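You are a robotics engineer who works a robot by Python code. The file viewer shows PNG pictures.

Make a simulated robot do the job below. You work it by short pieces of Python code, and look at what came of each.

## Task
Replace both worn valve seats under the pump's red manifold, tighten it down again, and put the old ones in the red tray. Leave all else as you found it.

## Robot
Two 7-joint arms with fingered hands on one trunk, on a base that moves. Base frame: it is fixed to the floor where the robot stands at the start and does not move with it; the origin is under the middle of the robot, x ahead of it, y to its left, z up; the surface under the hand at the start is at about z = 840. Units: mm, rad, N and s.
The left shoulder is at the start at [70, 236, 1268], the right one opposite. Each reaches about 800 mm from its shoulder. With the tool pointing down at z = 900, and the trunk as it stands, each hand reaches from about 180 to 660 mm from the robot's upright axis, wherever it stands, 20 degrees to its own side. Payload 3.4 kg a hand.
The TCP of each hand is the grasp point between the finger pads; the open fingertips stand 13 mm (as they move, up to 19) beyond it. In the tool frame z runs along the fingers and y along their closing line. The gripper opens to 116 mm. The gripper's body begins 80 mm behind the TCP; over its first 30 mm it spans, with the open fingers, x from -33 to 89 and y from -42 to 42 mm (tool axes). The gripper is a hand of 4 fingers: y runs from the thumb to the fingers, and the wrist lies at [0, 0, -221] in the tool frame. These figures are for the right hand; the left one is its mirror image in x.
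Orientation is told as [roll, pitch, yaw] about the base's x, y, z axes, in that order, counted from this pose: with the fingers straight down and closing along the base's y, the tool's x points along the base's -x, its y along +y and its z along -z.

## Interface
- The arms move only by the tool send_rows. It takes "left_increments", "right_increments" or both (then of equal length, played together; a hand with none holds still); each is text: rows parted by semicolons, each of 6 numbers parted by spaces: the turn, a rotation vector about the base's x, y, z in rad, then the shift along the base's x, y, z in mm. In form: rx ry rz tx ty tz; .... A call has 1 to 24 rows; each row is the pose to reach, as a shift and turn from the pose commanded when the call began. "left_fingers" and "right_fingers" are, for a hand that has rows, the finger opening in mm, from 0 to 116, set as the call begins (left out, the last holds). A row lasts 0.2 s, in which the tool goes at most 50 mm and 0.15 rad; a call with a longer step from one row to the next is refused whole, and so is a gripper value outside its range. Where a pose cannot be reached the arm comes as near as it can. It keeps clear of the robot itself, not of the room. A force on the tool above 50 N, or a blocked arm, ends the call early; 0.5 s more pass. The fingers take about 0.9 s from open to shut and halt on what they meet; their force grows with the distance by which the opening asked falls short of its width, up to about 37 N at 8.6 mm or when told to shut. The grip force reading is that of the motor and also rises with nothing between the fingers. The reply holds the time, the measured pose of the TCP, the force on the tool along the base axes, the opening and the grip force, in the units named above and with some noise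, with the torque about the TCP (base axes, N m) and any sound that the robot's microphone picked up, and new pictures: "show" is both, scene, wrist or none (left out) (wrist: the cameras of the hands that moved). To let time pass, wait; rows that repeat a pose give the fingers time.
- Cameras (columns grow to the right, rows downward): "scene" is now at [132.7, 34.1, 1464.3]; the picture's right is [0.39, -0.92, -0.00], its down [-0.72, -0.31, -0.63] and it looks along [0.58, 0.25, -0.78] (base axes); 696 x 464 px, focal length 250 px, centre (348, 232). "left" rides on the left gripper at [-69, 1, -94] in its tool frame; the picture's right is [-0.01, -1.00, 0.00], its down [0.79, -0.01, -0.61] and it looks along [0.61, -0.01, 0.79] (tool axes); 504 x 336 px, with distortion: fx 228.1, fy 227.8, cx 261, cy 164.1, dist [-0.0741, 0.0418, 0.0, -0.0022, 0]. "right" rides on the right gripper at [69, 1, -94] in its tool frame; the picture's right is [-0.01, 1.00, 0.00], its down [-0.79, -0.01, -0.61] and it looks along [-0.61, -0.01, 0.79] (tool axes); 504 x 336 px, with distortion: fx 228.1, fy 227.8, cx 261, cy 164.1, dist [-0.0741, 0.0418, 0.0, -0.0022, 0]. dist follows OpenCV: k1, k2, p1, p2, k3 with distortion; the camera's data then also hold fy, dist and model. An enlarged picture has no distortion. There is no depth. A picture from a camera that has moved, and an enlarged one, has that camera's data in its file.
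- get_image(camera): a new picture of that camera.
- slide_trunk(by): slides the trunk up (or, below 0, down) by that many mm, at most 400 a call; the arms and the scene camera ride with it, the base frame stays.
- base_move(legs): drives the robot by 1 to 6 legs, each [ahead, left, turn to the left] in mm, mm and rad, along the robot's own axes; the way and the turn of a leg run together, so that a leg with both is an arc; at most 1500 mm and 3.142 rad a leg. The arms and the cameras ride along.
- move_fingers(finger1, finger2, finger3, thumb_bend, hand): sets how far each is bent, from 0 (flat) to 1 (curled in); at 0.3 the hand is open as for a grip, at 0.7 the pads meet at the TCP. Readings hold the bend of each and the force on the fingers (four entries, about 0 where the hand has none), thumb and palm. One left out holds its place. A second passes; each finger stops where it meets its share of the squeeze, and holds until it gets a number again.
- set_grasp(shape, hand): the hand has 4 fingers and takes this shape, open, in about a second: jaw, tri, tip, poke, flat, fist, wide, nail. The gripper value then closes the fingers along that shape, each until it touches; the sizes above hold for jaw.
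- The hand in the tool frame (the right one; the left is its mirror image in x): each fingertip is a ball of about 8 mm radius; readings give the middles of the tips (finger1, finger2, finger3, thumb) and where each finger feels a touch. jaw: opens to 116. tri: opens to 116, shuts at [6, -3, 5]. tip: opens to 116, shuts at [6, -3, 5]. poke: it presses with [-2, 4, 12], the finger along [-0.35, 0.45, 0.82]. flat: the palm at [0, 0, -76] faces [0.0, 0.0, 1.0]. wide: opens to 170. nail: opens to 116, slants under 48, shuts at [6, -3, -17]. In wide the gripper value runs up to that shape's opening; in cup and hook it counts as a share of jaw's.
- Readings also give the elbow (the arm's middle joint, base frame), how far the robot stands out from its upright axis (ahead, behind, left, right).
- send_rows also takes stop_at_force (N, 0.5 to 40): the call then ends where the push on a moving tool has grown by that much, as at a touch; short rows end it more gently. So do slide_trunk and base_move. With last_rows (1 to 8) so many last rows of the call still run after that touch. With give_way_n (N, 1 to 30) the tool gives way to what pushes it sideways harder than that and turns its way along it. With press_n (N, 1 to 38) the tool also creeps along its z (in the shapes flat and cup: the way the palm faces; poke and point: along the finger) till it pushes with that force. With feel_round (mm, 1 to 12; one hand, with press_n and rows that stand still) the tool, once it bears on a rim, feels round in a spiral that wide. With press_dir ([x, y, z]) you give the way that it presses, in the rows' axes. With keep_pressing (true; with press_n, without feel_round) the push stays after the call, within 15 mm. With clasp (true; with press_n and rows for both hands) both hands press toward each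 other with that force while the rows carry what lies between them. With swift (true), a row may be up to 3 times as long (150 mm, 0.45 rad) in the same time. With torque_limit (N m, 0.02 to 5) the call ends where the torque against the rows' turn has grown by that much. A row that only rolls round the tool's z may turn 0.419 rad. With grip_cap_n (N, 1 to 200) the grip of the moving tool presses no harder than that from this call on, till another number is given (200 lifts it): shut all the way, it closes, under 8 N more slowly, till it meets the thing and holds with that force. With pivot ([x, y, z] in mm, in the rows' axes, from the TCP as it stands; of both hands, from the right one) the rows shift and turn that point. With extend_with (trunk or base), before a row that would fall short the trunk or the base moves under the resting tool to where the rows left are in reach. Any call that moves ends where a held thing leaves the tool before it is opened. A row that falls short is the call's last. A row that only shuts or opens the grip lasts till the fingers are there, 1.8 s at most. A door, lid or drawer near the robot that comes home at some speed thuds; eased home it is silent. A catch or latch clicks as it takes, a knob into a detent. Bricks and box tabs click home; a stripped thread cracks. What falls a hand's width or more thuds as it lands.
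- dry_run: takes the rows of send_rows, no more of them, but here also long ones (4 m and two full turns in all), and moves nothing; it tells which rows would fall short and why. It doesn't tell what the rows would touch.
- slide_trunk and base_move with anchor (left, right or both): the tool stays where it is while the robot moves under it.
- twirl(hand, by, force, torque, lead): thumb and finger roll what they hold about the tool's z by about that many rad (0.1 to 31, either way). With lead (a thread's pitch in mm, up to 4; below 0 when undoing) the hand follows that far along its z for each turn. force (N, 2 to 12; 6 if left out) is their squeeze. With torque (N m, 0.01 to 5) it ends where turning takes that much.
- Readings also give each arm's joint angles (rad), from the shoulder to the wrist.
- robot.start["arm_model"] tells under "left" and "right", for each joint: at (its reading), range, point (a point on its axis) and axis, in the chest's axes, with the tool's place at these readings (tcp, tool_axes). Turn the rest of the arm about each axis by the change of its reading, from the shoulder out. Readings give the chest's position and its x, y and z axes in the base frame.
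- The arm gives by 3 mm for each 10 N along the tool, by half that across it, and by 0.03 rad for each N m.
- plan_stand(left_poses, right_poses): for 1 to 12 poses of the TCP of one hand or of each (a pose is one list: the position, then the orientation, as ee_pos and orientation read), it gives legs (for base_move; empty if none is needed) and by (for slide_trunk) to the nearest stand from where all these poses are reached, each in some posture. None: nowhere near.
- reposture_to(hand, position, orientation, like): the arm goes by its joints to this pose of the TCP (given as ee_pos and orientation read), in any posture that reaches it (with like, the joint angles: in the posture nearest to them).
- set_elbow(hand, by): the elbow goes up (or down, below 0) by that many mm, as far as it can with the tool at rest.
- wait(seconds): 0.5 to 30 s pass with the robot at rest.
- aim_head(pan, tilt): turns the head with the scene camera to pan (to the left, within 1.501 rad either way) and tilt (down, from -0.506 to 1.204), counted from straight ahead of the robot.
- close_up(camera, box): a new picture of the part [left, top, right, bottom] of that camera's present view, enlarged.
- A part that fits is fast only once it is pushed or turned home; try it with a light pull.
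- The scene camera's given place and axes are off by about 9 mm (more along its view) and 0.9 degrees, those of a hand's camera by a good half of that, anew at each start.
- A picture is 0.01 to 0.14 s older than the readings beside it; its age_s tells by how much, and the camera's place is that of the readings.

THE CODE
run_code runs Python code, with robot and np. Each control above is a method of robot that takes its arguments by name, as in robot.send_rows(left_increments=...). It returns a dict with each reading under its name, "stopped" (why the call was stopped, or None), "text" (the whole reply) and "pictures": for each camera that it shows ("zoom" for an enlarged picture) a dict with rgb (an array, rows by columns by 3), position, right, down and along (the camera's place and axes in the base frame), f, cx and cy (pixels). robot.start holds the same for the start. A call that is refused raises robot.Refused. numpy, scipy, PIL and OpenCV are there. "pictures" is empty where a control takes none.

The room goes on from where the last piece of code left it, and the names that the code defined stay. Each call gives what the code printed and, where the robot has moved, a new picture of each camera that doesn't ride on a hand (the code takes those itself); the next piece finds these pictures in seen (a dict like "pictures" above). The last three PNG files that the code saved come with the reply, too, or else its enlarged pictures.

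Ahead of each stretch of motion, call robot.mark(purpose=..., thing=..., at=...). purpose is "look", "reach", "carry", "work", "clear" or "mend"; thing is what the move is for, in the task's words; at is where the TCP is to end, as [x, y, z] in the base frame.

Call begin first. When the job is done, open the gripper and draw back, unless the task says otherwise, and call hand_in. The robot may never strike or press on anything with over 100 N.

Request:
begin()

```text
The code runs in /workdir/runs/start0.
clock: 0.0
left_ee_pos: [608.4, 238.1, 1118.2]
left_orientation: [0.001, 0.0, 0.0]
left_contact_force: [0.0, -0.9, -0.2]
left_wrist_torque: [0.0, 0.01, -0.01]
left_grip_width: 115.8
left_gripper_force: 0.1
left_shape: jaw
left_bend: [0.3, 0.3, 0.3, 0.3]
left_finger forces: [0.1, 0.0, 0.0, 0.0, 0.0, 0.0]
left_fingertips: [[-19.8, 65.5, 4.9], [18.9, 65.8, 5.8], [19.0, -65.7, 5.2], [-19.5, -65.8, 4.9]]
left_joint angles: [1.728, 0.506, -1.614, 0.958, -1.478, 1.674, -1.114]
left_elbow: [319.2, 340.6, 1307.7]
right_ee_pos: [539.0, -17.5, 1193.0]
right_orientation: [0.0, 0.001, 0.0]
right_contact_force: [0.5, -0.4, -0.1]
right_wrist_torque: [-0.05, 0.0, 0.0]
right_grip_width: 115.8
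right_gripper_force: 0.0
right_shape: jaw
right_bend: [0.3, 0.3, 0.3, 0.3]
right_finger forces: [0.0, 0.1, 0.1, 0.0, 0.0, 0.0]
right_fingertips: [[18.5, 65.6, 5.2], [-19.0, 65.8, 4.9], [-19.5, -65.6, 5.5], [18.1, -65.9, 5.1]]
right_joint angles: [2.07, 0.072, -1.918, 0.998, -0.995, 1.604, 2.419]
right_elbow: [316.9, -232.1, 1392.1]
trunk travel left (down, up): [-775.0, 165.0]
robot x, y, heading: [-0.1, 1.3, -0.003]
stands out: [704.0, 263.0, 407.0, 303.0]
chest position: [5.9, 1.3, 1268.5]
chest axes: [[1.0, 0.0, -0.0036], [0.0, 1.0, -0.0008], [0.0036, 0.0008, 1.0]]
head pan, tilt: [0.403, 0.89]
at 0 s; pictures: scene
```

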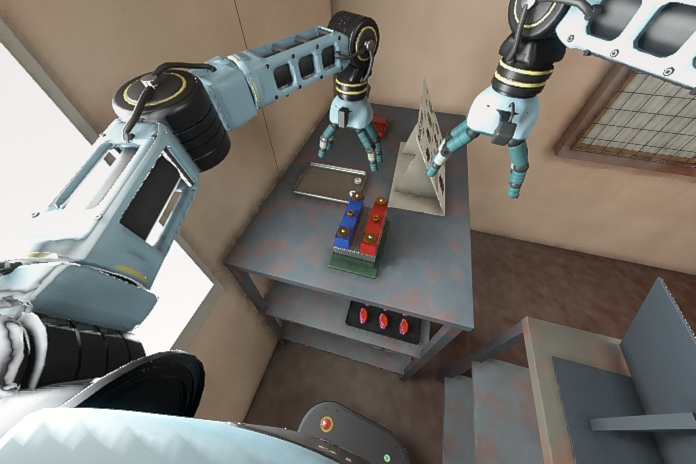

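```python
from PIL import Image
import cv2, json
print(robot.start.keys())
def save(p,name,scale=1):
    im=Image.fromarray(p['rgb'].astype(np.uint8))
    if scale!=1: im=im.resize((int(im.width*scale),int(im.height*scale)),Image.LANCZOS)
    im.save(name)
r=robot.close_up(camera='scene',box=[280,150,420,290])
z1=r['pictures']['zoom']; print({k:v for k,v in z1.items() if k!='rgb'}, z1['rgb'].shape)
save(z1,'z1.png')
r=robot.close_up(camera='scene',box=[350,70,480,220]); save(r['pictures']['zoom'],'z2.png')
r=robot.get_image(camera='left'); save(r['pictures']['left'],'l.png',2)
print({k:v for k,v in r['pictures']['left'].items() if k!='rgb'})
```

```text
dict_keys(['stopped', 'text', 'clock', 'left_ee_pos', 'left_orientation', 'left_contact_force', 'left_wrist_torque', 'left_grip_width', 'left_gripper_force', 'left_shape', 'left_bend', 'left_finger forces', 'left_fingertips', 'left_joint angles', 'left_elbow', 'right_ee_pos', 'right_orientation', 'right_contact_force', 'right_wrist_torque', 'right_grip_width', 'right_gripper_force', 'right_shape', 'right_bend', 'right_finger forces', 'right_fingertips', 'right_joint angles', 'right_elbow', 'trunk travel left (down, up)', 'robot x, y, heading', 'stands out', 'chest position', 'chest axes', 'head pan, tilt', 'pictures', 'arm_model'])
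{'position': array([ 132.7,   34.1, 1464.3]), 'right': array([ 3.923e-01, -9.198e-01, -7.000e-04]), 'down': array([-0.7167, -0.3052, -0.627 ]), 'along': array([ 0.5766,  0.2465, -0.779 ]), 'f': 829.2, 'cx': 341.4, 'cy': 271.8, 'age_s': 0.048} (464, 696, 3)
{'position': array([ 678.2,  238.9, 1210.5]), 'right': array([ 1.070e-02, -9.999e-01,  2.000e-04]), 'down': array([-0.7933, -0.0083,  0.6087]), 'along': array([-0.6087, -0.0067, -0.7934]), 'f': 228.1, 'cx': 261.0, 'cy': 164.1, 'fy': 227.8, 'dist': array([-0.0741,  0.0418,  0.    , -0.0022,  0.    ]), 'model': 'radial', 'age_s': 0.025}
at 0 s; pictures: z1.png, z2.png, l.png
```

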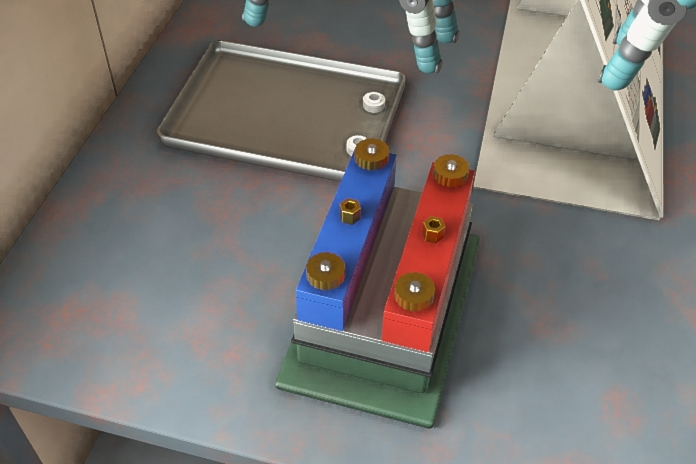

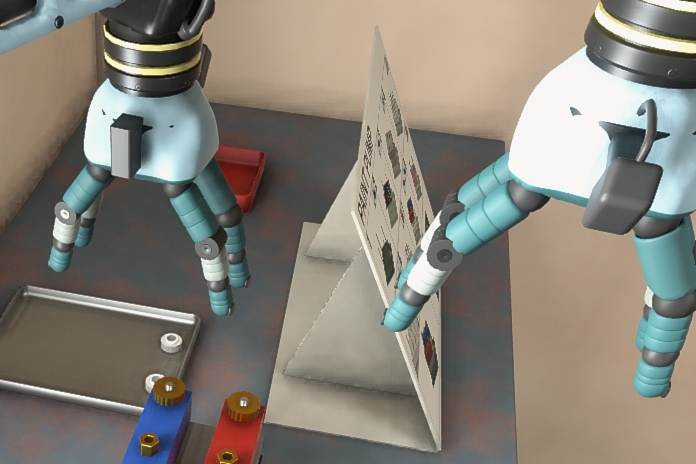

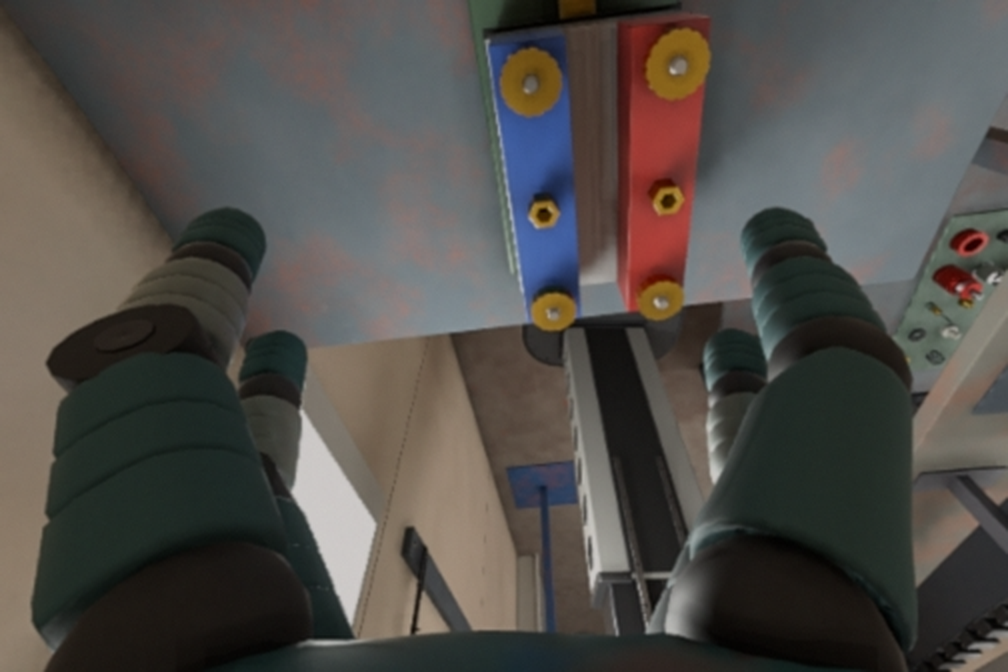

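```python
r=robot.get_image(camera='right'); pr0=r['pictures']['right']; save(pr0,'r.png',2)
print({k:v for k,v in pr0.items() if k!='rgb'})
r=robot.close_up(camera='scene',box=[410,70,460,220]); save(r['pictures']['zoom'],'z2.png')
print(robot.start['arm_model'])
```

```text
{'position': array([ 470.5,  -15.4, 1287.3]), 'right': array([ 0.0083,  1.    , -0.0024]), 'down': array([ 0.7961, -0.0052,  0.6051]), 'along': array([ 0.6051, -0.007 , -0.7961]), 'f': 228.1, 'cx': 261.0, 'cy': 164.1, 'fy': 227.8, 'dist': array([-0.0741,  0.0418,  0.    , -0.0022,  0.    ]), 'model': 'radial', 'age_s': 0.027}
{'left': {'at': [1.72805, 0.50545, -1.61495, 0.95888, -1.47777, 1.67342, -1.11422], 'range': [[-1.15192, 2.96706], [-0.40143, 2.56563], [-2.56563, 2.56563], [0.03491, 2.51327], [-2.86234, 2.86234], [-2.00713, 2.00713], [-3.00197, 3.00197]], 'point': [[65.4, 168.2, 0.5], [65.4, 235.1, 0.5], [136.2, 274.8, 12.0], [315.5, 342.5, 39.9], [414.5, 325.7, 53.1], [598.7, 235.5, 75.4], [599.1, 235.5, 20.4]], 'axis': [[0.0, -1.0, -0.0008], [-0.1601, -0.0008, 0.9871], [-0.8636, -0.4842, -0.1405], [0.1389, 0.0394, -0.9895], [-0.8928, 0.4374, -0.1079], [0.4396, 0.8982, 0.0036], [-0.0064, -0.0009, 1.0]], 'slides': [False, False, False, False, False, False, False], 'tcp': [600.1, 235.7, -146.0], 'tool_axes': [[-1.0, -0.0014, -0.0064], [-0.0014, 1.0, 0.0009], [0.0064, 0.0009, -1.0]]}, 'right': {'at': [2.06979, 0.07173, -1.91847, 0.99868, -0.99501, 1.60326, 2.41885], 'range': [[-1.15192, 2.96706], [-0.40143, 2.56563], [-2.56563, 2.56563], [0.03491, 2.51327], [-2.86234, 2.86234], [-2.00713, 2.00713], [-3.00197, 3.00197]], 'point': [[65.4, -170.2, 0.2], [65.4, -237.1, 0.2], [137.1, -243.0, 39.6], [310.8, -229.9, 123.9], [392.6, -173.4, 143.2], [529.0, -18.7, 150.9], [529.4, -18.7, 95.9]], 'axis':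 [[0.0, -1.0, -0.0008], [0.4817, 0.0007, -0.8763], [0.8741, -0.0721, 0.4804], [-0.4315, 0.3392, 0.8359], [0.6609, 0.7495, 0.0371], [-0.7499, 0.6615, -0.0042], [0.0062, 0.0007, -1.0]], 'slides': [False, False, False, False, False, False, False], 'tcp': [530.4, -18.6, -70.5], 'tool_axes': [[-1.0, 0.0001, -0.0062], [0.0001, 1.0, 0.0007], [0.0062, 0.0007, -1.0]]}}
at 0 s; pictures: r.png, z2.png
```

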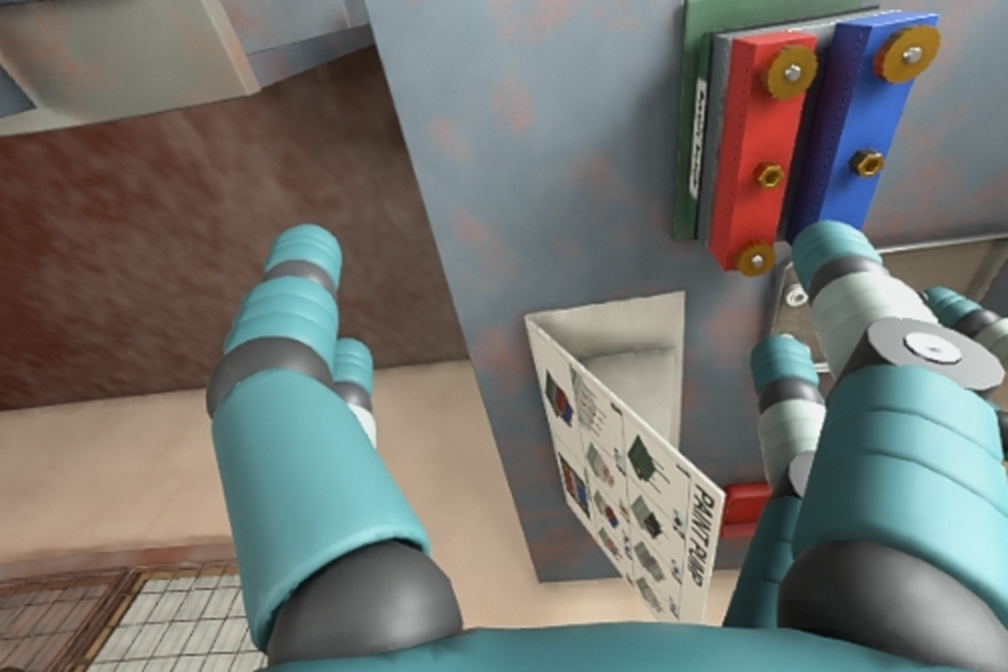

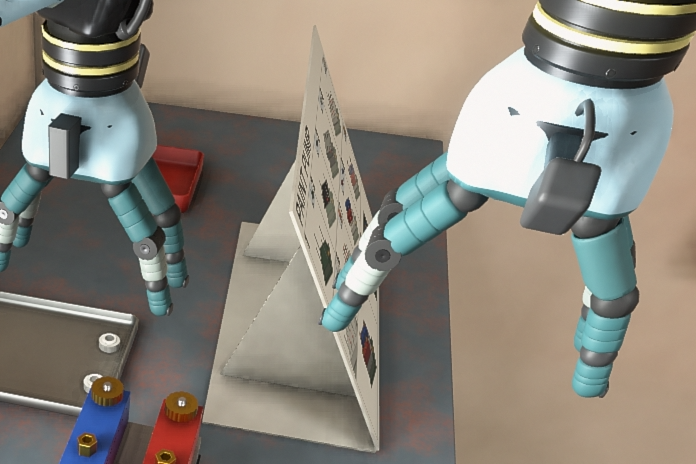

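```python
r=robot.close_up(camera='right',box=[250,150,370,320]); zc=r['pictures']['zoom']; save(zc,'zc.png',1.5)
print({k:v for k,v in zc.items() if k!='rgb'}, zc['rgb'].shape)
r=robot.close_up(camera='right',box=[260,165,340,245]); zc2=r['pictures']['zoom']; save(zc2,'zc2.png',1.5)
r=robot.close_up(camera='right',box=[275,230,365,315]); zc3=r['pictures']['zoom']; save(zc3,'zc3.png',1.5)
```

```text
{'position': array([ 470.5,  -15.4, 1287.3]), 'right': array([ 0.0083,  1.    , -0.0024]), 'down': array([ 0.7961, -0.0052,  0.6051]), 'along': array([ 0.6051, -0.007 , -0.7961]), 'f': 430.0, 'cx': 155.6, 'cy': 26.9, 'age_s': 0.027} (332, 504, 3)
at 0 s; pictures: zc.png, zc2.png, zc3.png
```

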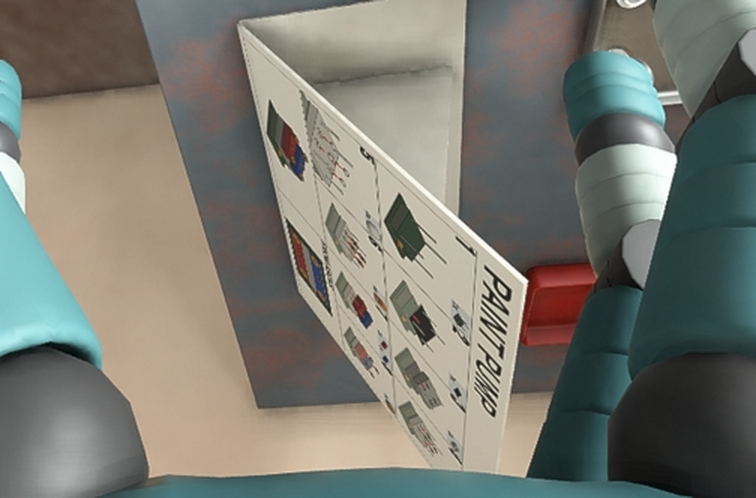

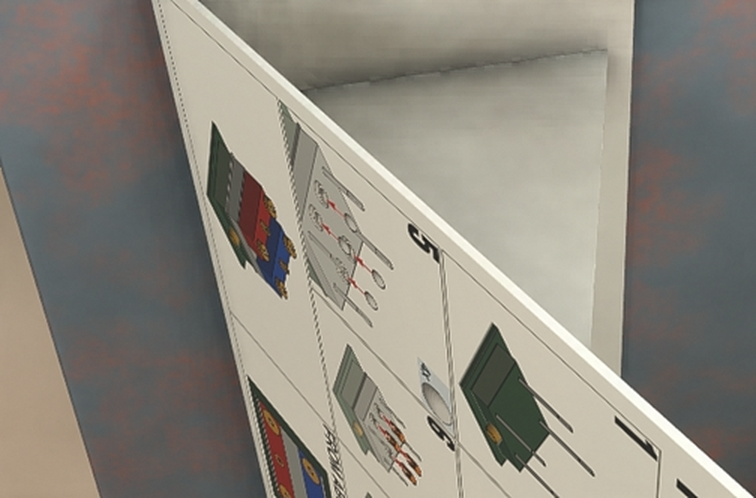

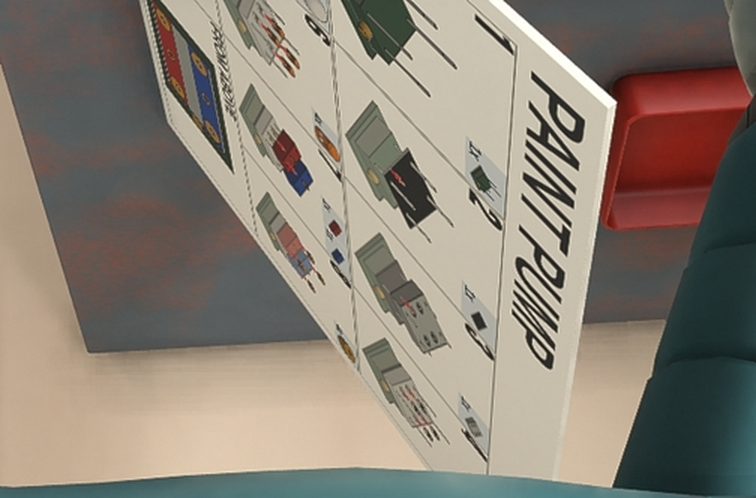

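```python
def ray(p,u,v):
    if 'dist' in p and p.get('dist') is not None:
        K=np.array([[p['f'],0,p['cx']],[0,p.get('fy',p['f']),p['cy']],[0,0,1.]])
        xy=cv2.undistortPoints(np.array([[[u,v]]],float),K,np.array(p['dist'],float))[0,0]
    else:
        xy=np.array([(u-p['cx'])/p['f'],(v-p['cy'])/p['f']])
    d=xy[0]*np.array(p['right'])+xy[1]*np.array(p['down'])+np.array(p['along'])
    return np.array(p['position'],float), d/np.linalg.norm(d)
def onz(p,u,v,z):
    o,d=ray(p,u,v); return o+d*(z-o[2])/d[2]
def tri(*obs):
    A=np.zeros((3,3));b=np.zeros(3);rs=[]
    for p,u,v in obs:
        o,d=ray(p,u,v); M=np.eye(3)-np.outer(d,d); A+=M;b+=M@o; rs.append((o,M))
    X=np.linalg.solve(A,b)
    return X,[round(float(np.linalg.norm(M@(X-o))),2) for o,M in rs]
def proj(p,X):
    X=np.atleast_2d(np.array(X,float))-np.array(p['position'])
    c=np.stack([X@np.array(p['right']),X@np.array(p['down']),X@np.array(p['along'])],-1)
    if 'dist' in p and p.get('dist') is not None:
        K=np.array([[p['f'],0,p['cx']],[0,p.get('fy',p['f']),p['cy']],[0,0,1.]])
        return cv2.projectPoints(c,np.zeros(3),np.zeros(3),K,np.array(p['dist'],float))[0][:,0]
    return np.stack([p['cx']+p['f']*c[:,0]/c[:,2],p['cy']+p['f']*c[:,1]/c[:,2]],-1)
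def zoom(cam,box):
    return robot.close_up(camera=cam,box=[int(b) for b in box])['pictures']['zoom']
sc=robot.start['pictures']['scene']
zs=zoom('scene',[350,70,480,220])
A,e=tri((zc,240/1.5,22/1.5),(zs,441,451)); print(A,e)
B,e=tri((zc,528/1.5,283/1.5),(zs,353,212)); print(B,e)
print(onz(zs,441,451,840), onz(zc,240/1.5,22/1.5,840), onz(zc,300/1.5,302/1.5,840))
o,d=ray(zs,378,27); print(o+d*(B[2]-o[2])/d[2])
```

```text
[757.12349542 -26.0252603  877.16148589] [13.61, 13.61]
[ 702.06496101   98.93546144 1140.19174999] [1.64, 1.64]
[787.85693054 -42.48139995 840.        ] [790.86863519 -13.54087959 840.        ] [1224.73900663   61.04387819  840.        ]
[1064.34787389  158.31472749 1140.19174999]
at 0 s; pictures: 010_zoom.png
```

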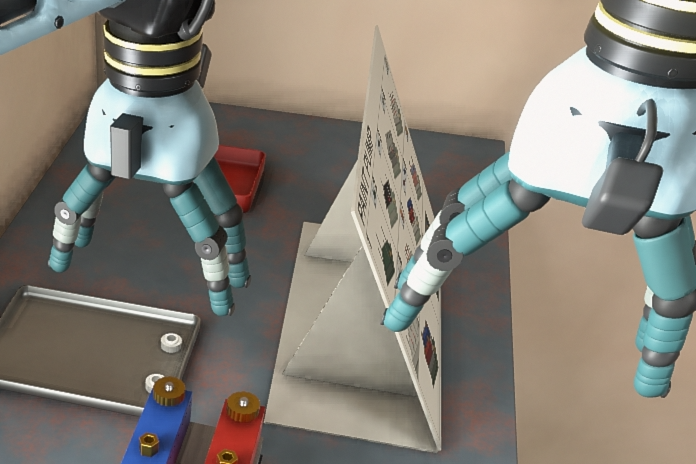

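```python
A=onz(zc,240/1.5,22/1.5,840); C=onz(zc,300/1.5,302/1.5,840)
u=(C-A)/np.linalg.norm(C-A)
o,d=ray(zc,528/1.5,283/1.5)
t=((A-o)@u)/(d@u); B=o+d*t; print(A,B,C,np.linalg.norm(B-A),np.linalg.norm(C-A))
tiles=[]
for x in (255,290,325):
    for y in (150,190,230,270):
        tiles.append(zoom('right',[x,y,x+60,y+44]))
print(tiles[0]['f'],tiles[0]['rgb'].shape)
def mosaic(tiles,O,U,V,W,H):
    s,t=np.meshgrid(np.linspace(0,1,W),np.linspace(0,1,H))
    X=O+s.reshape(-1,1)*U+t.reshape(-1,1)*V
    out=np.zeros((H,W,3),np.uint8); best=np.full((H,W),-1e9)
    for p in tiles:
        uv=proj(p,X).reshape(H,W,2).astype(np.float32)
        h,w=p['rgb'].shape[:2]
        m=np.minimum(np.minimum(uv[...,0],w-1-uv[...,0]),np.minimum(uv[...,1],h-1-uv[...,1]))
        im=cv2.remap(p['rgb'].astype(np.uint8),uv[...,0],uv[...,1],cv2.INTER_CUBIC)
        k=(m>best)&(m>0); out[k]=im[k]; best[k]=m[k]
    return out
im=mosaic(tiles,B,C-A,A-B,1500,1100)
Image.fromarray(im).save('card.png')
```

```text
[790.86863519 -13.54087959 840.        ] [ 766.13581568  130.33352464 1101.93659955] [1224.73900663   61.04387819  840.        ] 299.8705366247234 440.2344662863781
1708.9 (332, 504, 3)
at 0 s; pictures: card.png
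```

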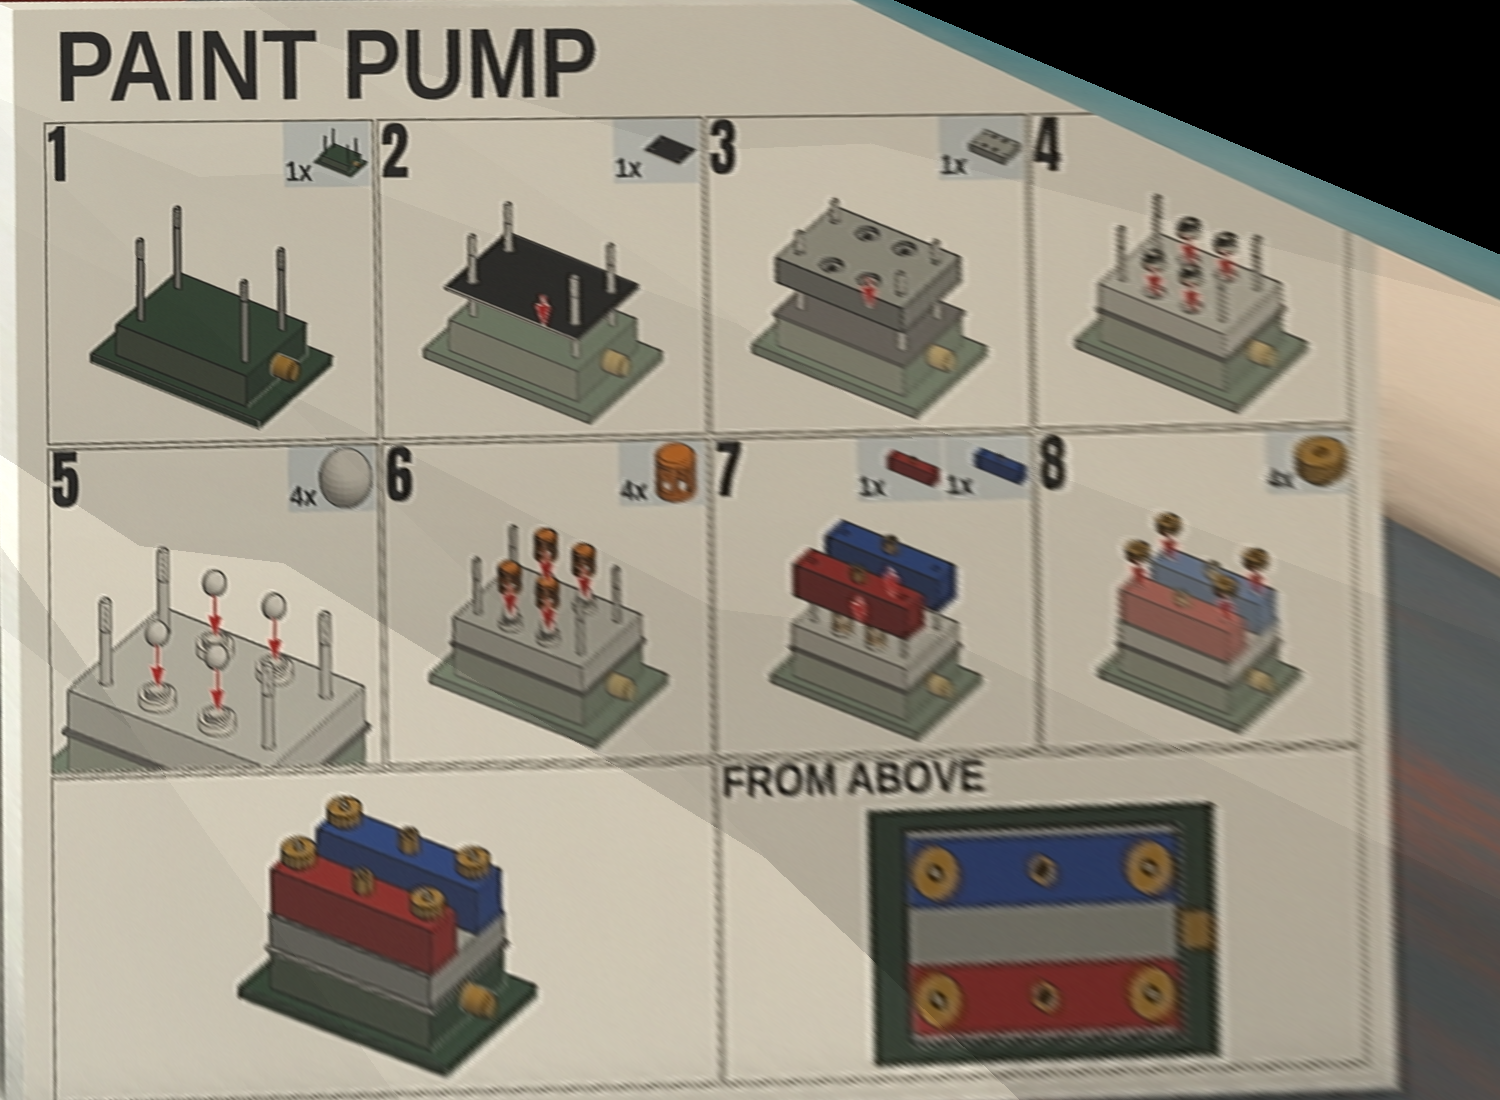

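```python
za=zoom('scene',[335,168,375,208]); save(za,'a.png',1.5)
zb=zoom('scene',[325,185,400,260]); save(zb,'b.png',1.5)
im=mosaic(tiles,B+(C-A)*0.65+(A-B)*0.08,(C-A)*0.3,(A-B)*0.33,1000,800)
Image.fromarray(im).save('card.png')
```

```text
at 0 s; pictures: a.png, b.png, card.png
```

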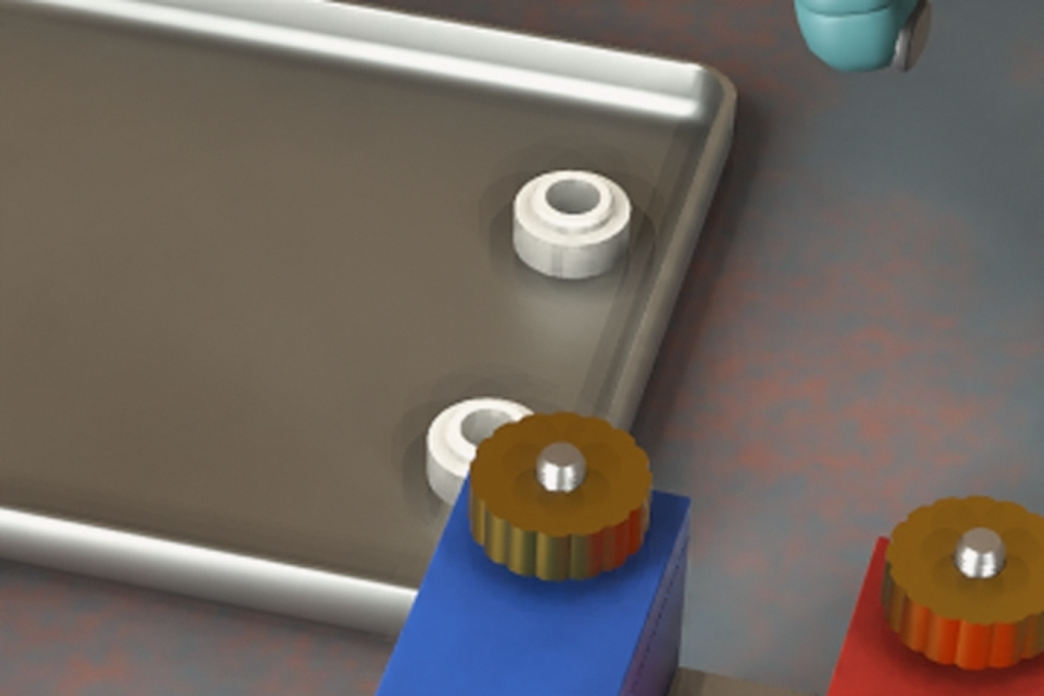

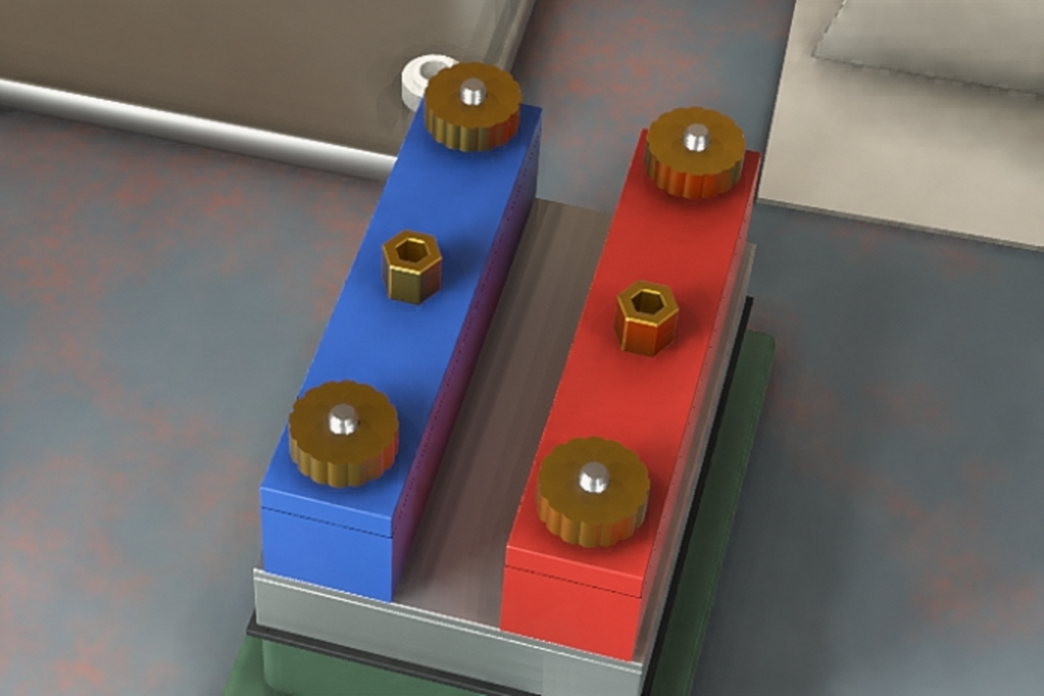

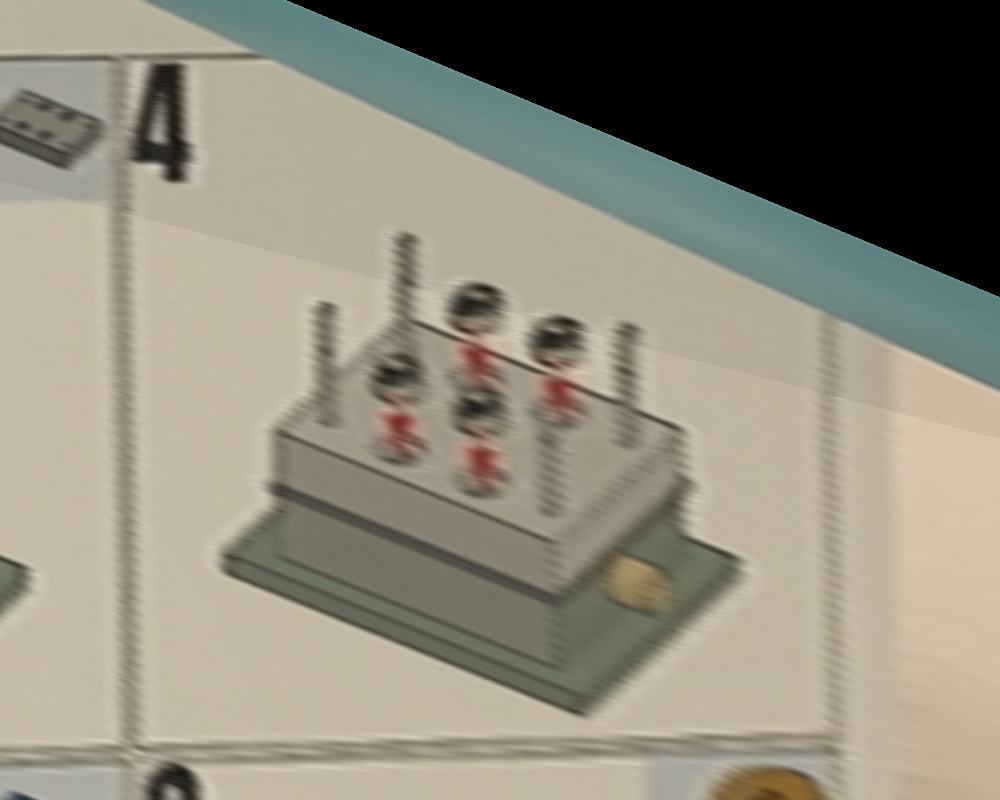

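```python
zl=zoom('left',[225,0,375,175]); save(zl,'a.png',2)
zr=zoom('right',[325,0,485,150]); save(zr,'b.png',2)
zb=zoom('scene',[315,185,405,285]); save(zb,'c.png',2)
for z in (zl,zr,zb): print(z['f'],z['cx'],z['cy'],z['rgb'].shape)
```

```text
417.2 177.1 311.2 (332, 504, 3)
484.8 -64.1 361.8 (332, 504, 3)
1160.9 292.3 218.1 (464, 696, 3)
at 0 s; pictures: a.png, b.png, c.png
```

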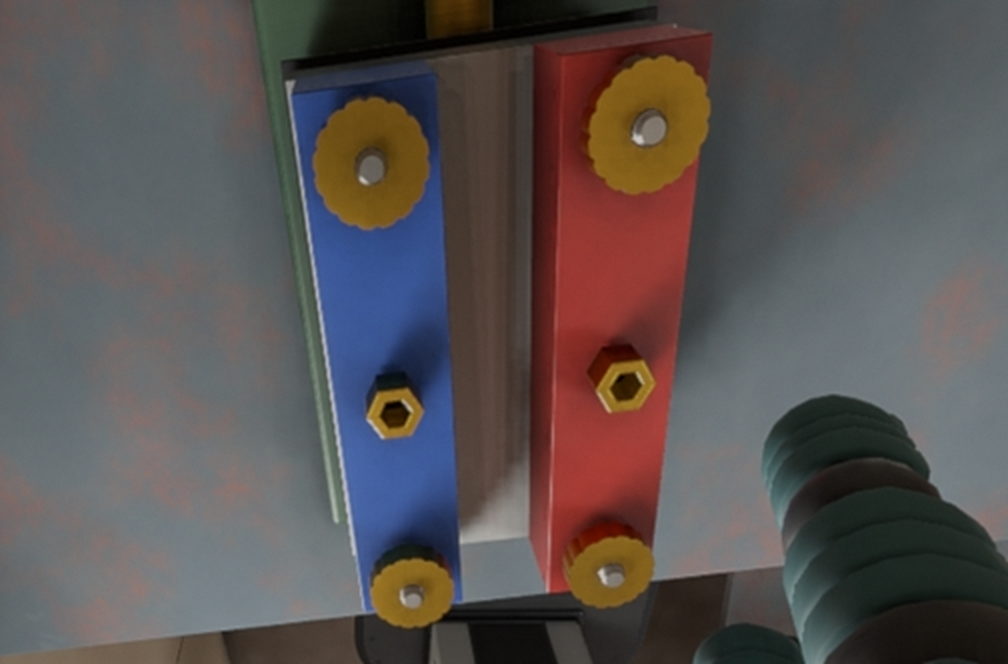

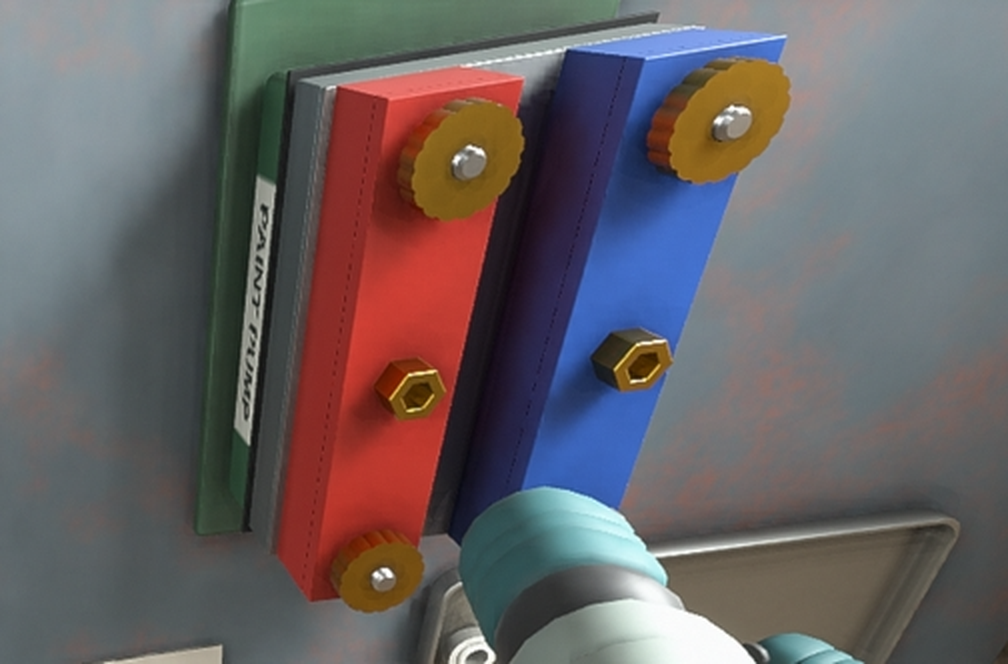

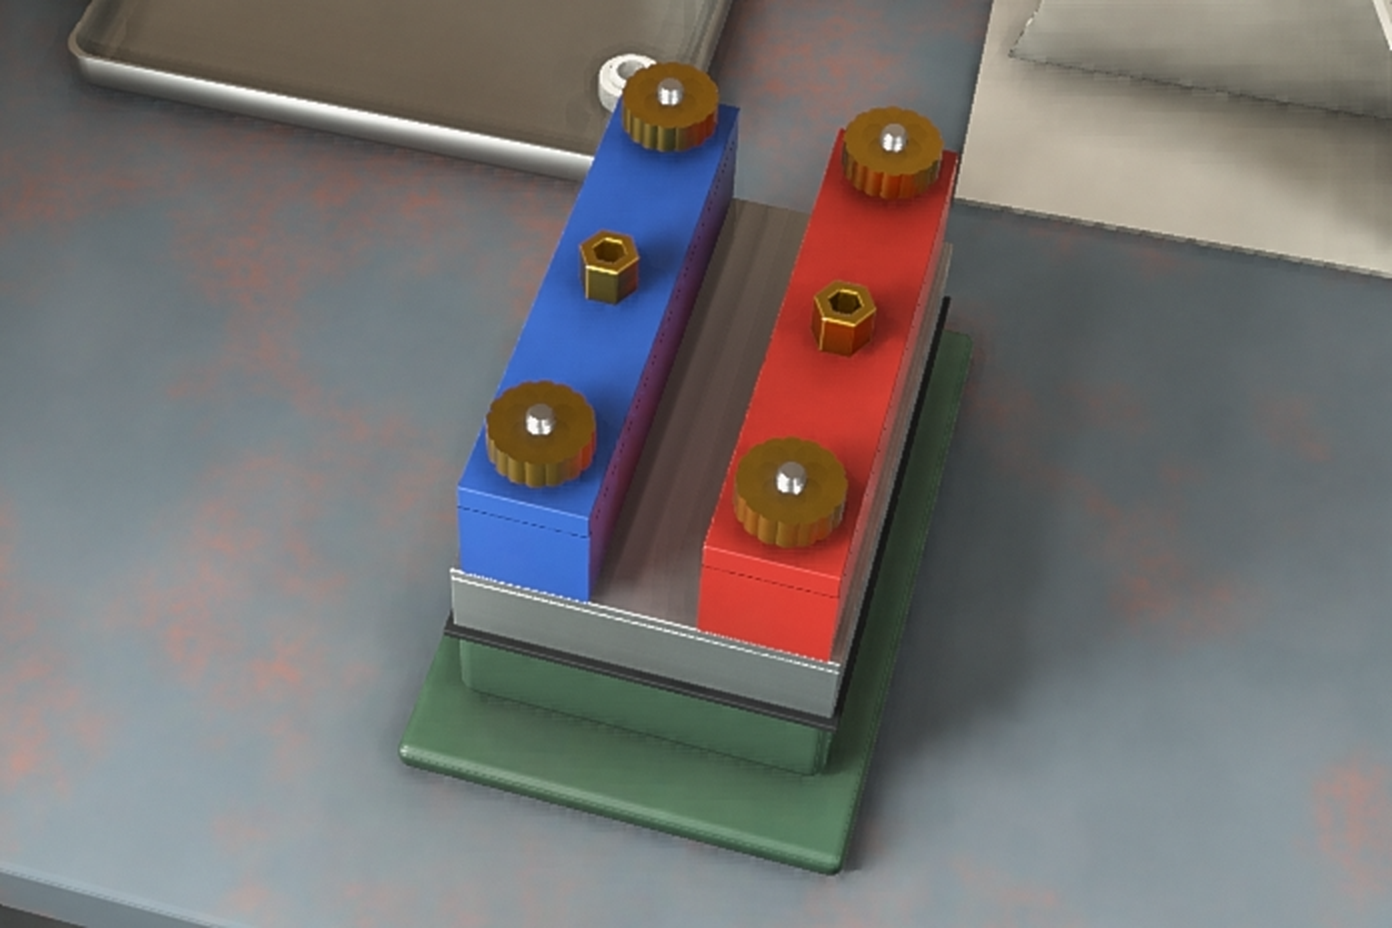

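```python
obs0={
'RN':[(zl,611,575),(zr,470,162),(zb,791,473)],
'RF':[(zl,650,128),(zr,383,579),(zb,894,133)],
'BN':[(zl,412,596),(zr,734,121),(zb,540,414)],
'BF':[(zl,371,168),(zb,670,88)],
'RP':[(zl,625,385),(zr,417,394),(zb,845,302)],
'BP':[(zl,395,413),(zr,644,364),(zb,609,250)],
'rn-':[(zr,387,98),(zb,840,577)],
'rn+':[(zl,550,592),(zr,523,77),(zb,704,546)],
'rf-':[(zl,712,33),(zr,312,601),(zb,959,153)],
'rf+':[(zl,561,54),(zb,840,130)],
'bn-':[(zl,462,602),(zr,644,57),(zb,590,518)],
'bn+':[(zl,365,612),(zr,786,36),(zb,458,487)],
'bf-':[(zl,436,73),(zb,739,108)],
'rnb-':[(zr,337,86),(zb,830,660)],
'basef-':[(zr,196,533),(zb,972,338)],
}
obs0={k:[(p,(u+.5)/2-.5,(v+.5)/2-.5) for p,u,v in o] for k,o in obs0.items()}
for k,o in obs0.items():
    X,e=tri(*o); s=''
    if len(o)==3: X2,e2=tri(*o[:2]); s=f'{X2.round(1)} {e2}'
    print(k,X.round(1),e,s)
```

```text
RN [512.1 144.8 968.5] [2.88, 8.69, 9.88] [513.7 150.4 971.6] [3.37, 3.37]
RF [647.6 161.6 969. ] [3.69, 8.91, 10.64] [647.7 167.6 971.9] [3.51, 3.51]
BN [503.3 214.3 970.1] [3.15, 7.56, 8.75] [504.1 218.9 972. ] [3.43, 3.43]
BF [641.5 228.7 963.9] [5.78, 5.78] 
RP [579.6 153.  965.4] [3.25, 9.0, 10.39] [580.6 158.9 968.7] [3.48, 3.48]
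BP [570.5 222.6 967.3] [3.62, 7.9, 9.46] [571.1 227.6 969.1] [3.53, 3.53]
rn- [493.  120.1 961.9] [8.79, 8.79] 
rn+ [492.7 161.  951.7] [2.39, 8.81, 9.44] [494.9 165.8 955.8] [3.6, 3.6]
rf- [666.3 145.4 951.4] [3.7, 10.28, 12.0] [666.2 152.1 956.3] [3.76, 3.76]
rf+ [665.9 178.4 941.6] [5.58, 5.58] 
bn- [488.5 193.4 952.5] [2.84, 8.13, 9.52] [490.1 198.2 955.7] [3.2, 3.2]
bn+ [483.9 230.7 953.1] [2.71, 7.56, 8.87] [485.3 234.8 956.2] [3.11, 3.11]
bf- [661.2 211.7 943.9] [5.57, 5.57] 
rnb- [492.7 120.2 922.8] [9.47, 9.47] 
basef- [669.1 124.9 872.3] [8.68, 8.68]
at 0 s; pictures: none, as the robot has not moved
```

```python
for n,(u,v,z) in dict(nl=(223,262,840),nr=(473,328,840),fr=(465,112,840),fl=(330,100,840),tray_nl=(293,193,855),tray_fl=(310,162,855),tray_fr=(367,171,855),seat1=(358,181,855),seat2=(353,193,855),red_fr=(389,118,860),red_nr=(384,137,860),card_nr=(445,215,840),card_nl=(389,206,840),b2=(525,317,840),b2b=(530,460,840),legfloor=(404,380,0),base=(330,402,250)).items():
    print(n,onz(sc,u,v,z).round(0))
save(sc,'a.png',2)
z=zoom('scene',[355,100,405,150]); save(z,'b.png',1.5)
```

```text
nl [348. 524. 840.]
nr [ 437. -168.  840.]
fr [1572.  -14.  840.]
fl [1423.  694.  840.]
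tray_nl [671. 478. 855.]
tray_fl [857. 510. 855.]
tray_fr [893. 278. 855.]
seat1 [824. 289. 855.]
seat2 [755. 281. 855.]
red_fr [1318.  322.  860.]
red_nr [1144.  291.  860.]
card_nr [792. -42. 840.]
card_nl [758. 146. 840.]
b2 [ 517. -285.  840.]
b2b [ 229. -290.  840.]
legfloor [ 439. -144.    0.]
base [195. 140. 250.]
at 0 s; pictures: a.png, b.png
```

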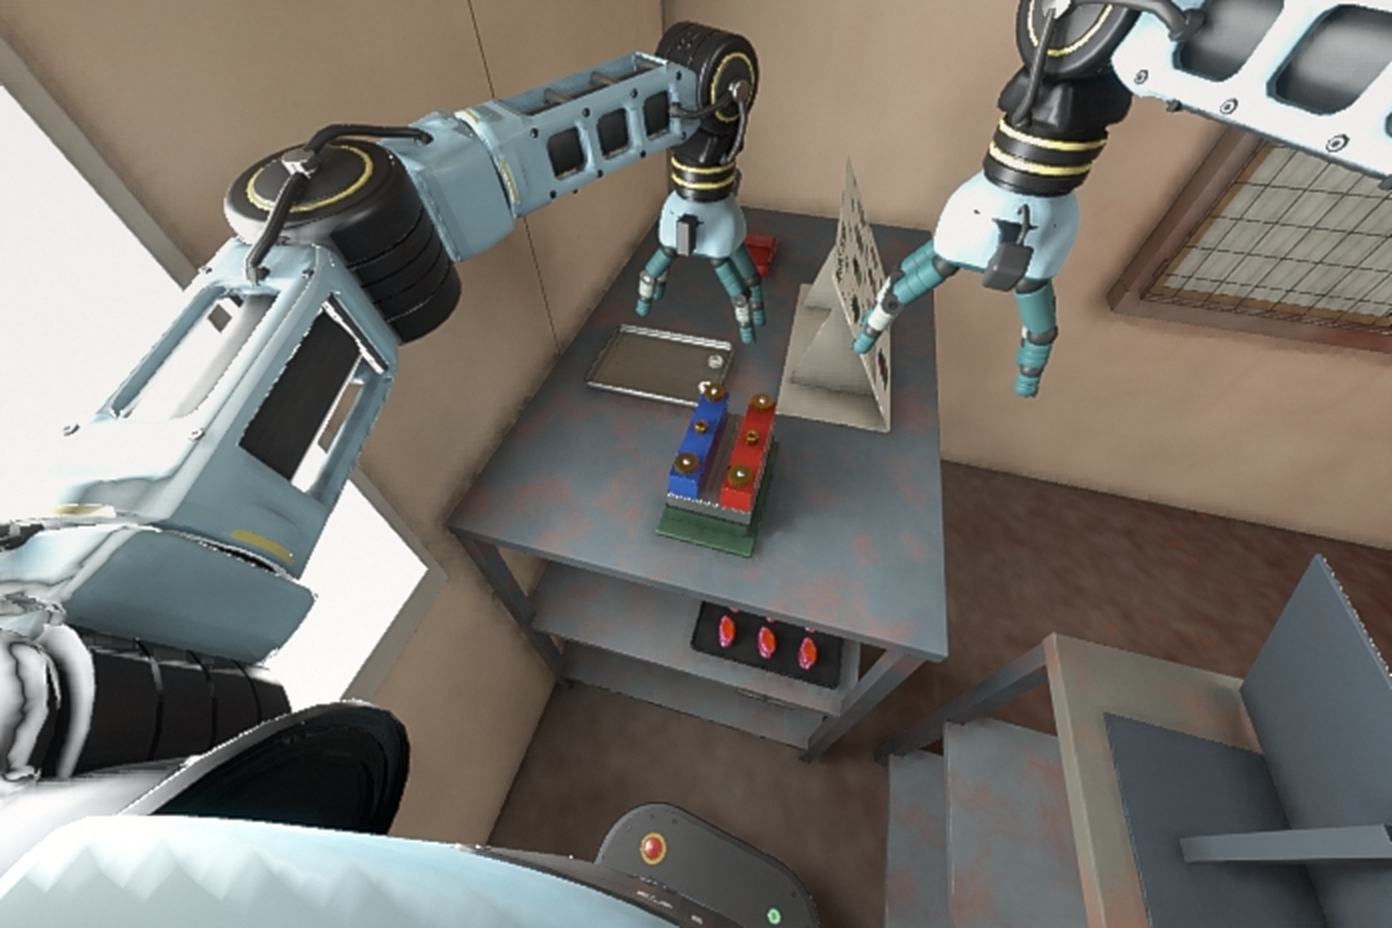

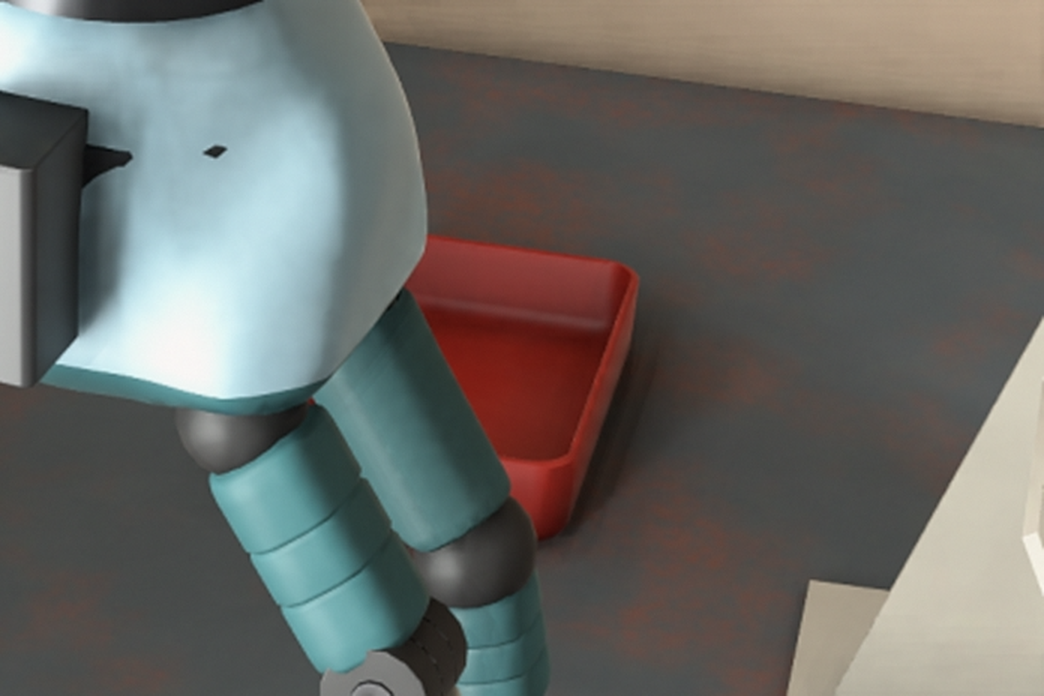

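```python
robot.mark(purpose='look',thing='way to the red tray',at=[608,238,1118])
r=robot.aim_head(pan=-1.25,tilt=0.7); s1=r['pictures']['scene']; save(s1,'a.png',2)
print({k:v for k,v in s1.items() if k!='rgb'})
```

```text
{'position': array([  85.2,  -88.9, 1481.6]), 'right': array([-0.9491, -0.315 ,  0.0037]), 'down': array([-0.2056,  0.6105, -0.7648]), 'along': array([ 0.2387, -0.7267, -0.6442]), 'f': 250.2, 'cx': 348.0, 'cy': 232.0, 'age_s': 0.039}
at 2 s; pictures: scene, a.png
```

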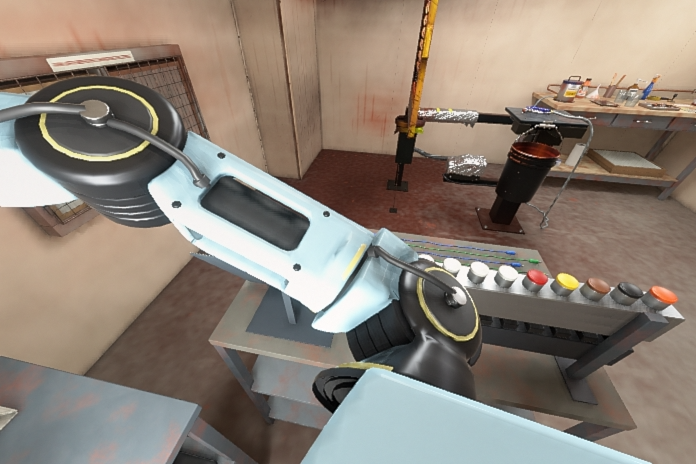

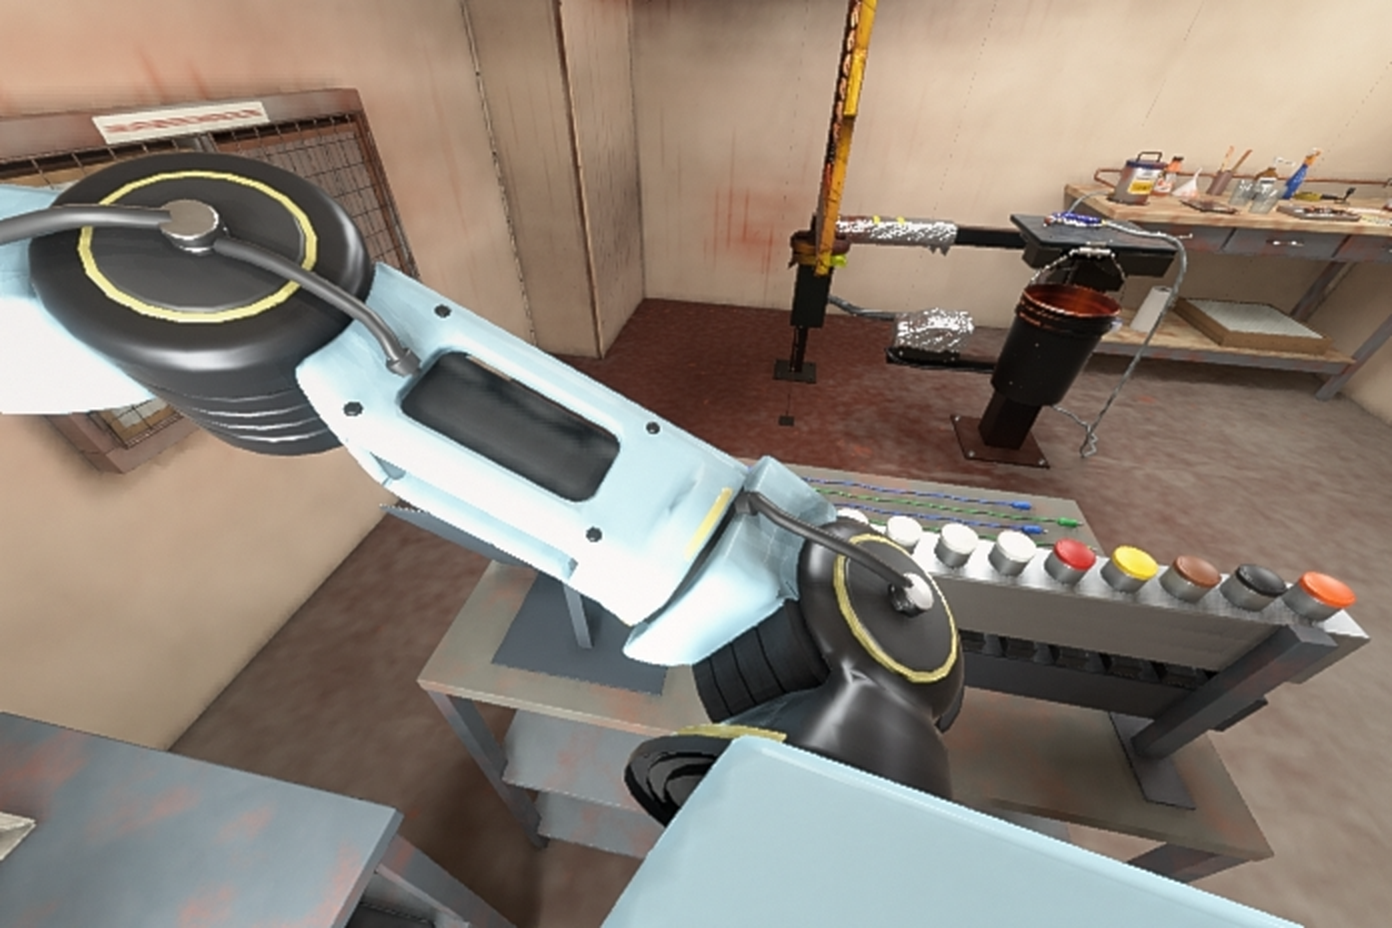

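```python
for n,(u,v,z) in dict(b1nr=(402,815,840),b2a=(418,682,840),b2b=(1270,855,840),b2c=(1076,500,840),b2d=(495,562,840),b2leg=(540,845,0),wall1=(170,748,0),wall2=(385,520,0),wall3=(600,358,0),wall4=(645,298,0),post=(795,375,0),post2=(786,421,0),post3=(1000,445,0),far=(1330,398,0)).items():
    print(n,onz(s1,u/2,v/2,z).round(0))
for n,(u,v,z) in dict(b2a=(1053,634,840),b2leg=(880,762,0),b1leg=(808,760,0),b1legL=(560,685,0),wallL=(490,840,0),wallF=(945,462,0),wallF2=(1392,548,0)).items():
    print(n,onz(sc,u/2,v/2,z).round(0))
for pose in ([[1200,340,900],[0,0,0]],[[830,285,850],[0,0,0]]):
    try: print(robot.plan_stand(left_poses=[pose[0]+pose[1]])['text'])
    except Exception as e: print(e)
```

```text
b1nr [ 439. -150.  840.]
b2a [ 528. -276.  840.]
b2b [-439. -406.  840.]
b2c [-373. -938.  840.]
b2d [ 553. -477.  840.]
b2leg [ 541. -286.    0.]
wall1 [1618. -156.   -0.]
wall2 [ 1715. -1025.     0.]
wall3 [ 1510. -2530.     0.]
wall4 [ 1615. -3489.     0.]
post [  341. -2710.     0.]
post2 [  305. -2232.     0.]
post3 [ -713. -2364.     0.]
far [-2491. -3407.     0.]
b2a [ 518. -289.  840.]
b2leg [ 506. -313.    0.]
b1leg [ 439. -144.    0.]
b1legL [346. 536.   0.]
wallL [-12. 498.   0.]
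wallF [1593. -362.    0.]
wallF2 [ 1790. -1759.     0.]
legs: [[1050.0, -375.0, 0.0]]
by: -100.0
legs: [[900.0, -375.0, 0.0]]
by: -100.0
at 2 s; pictures: scene
```

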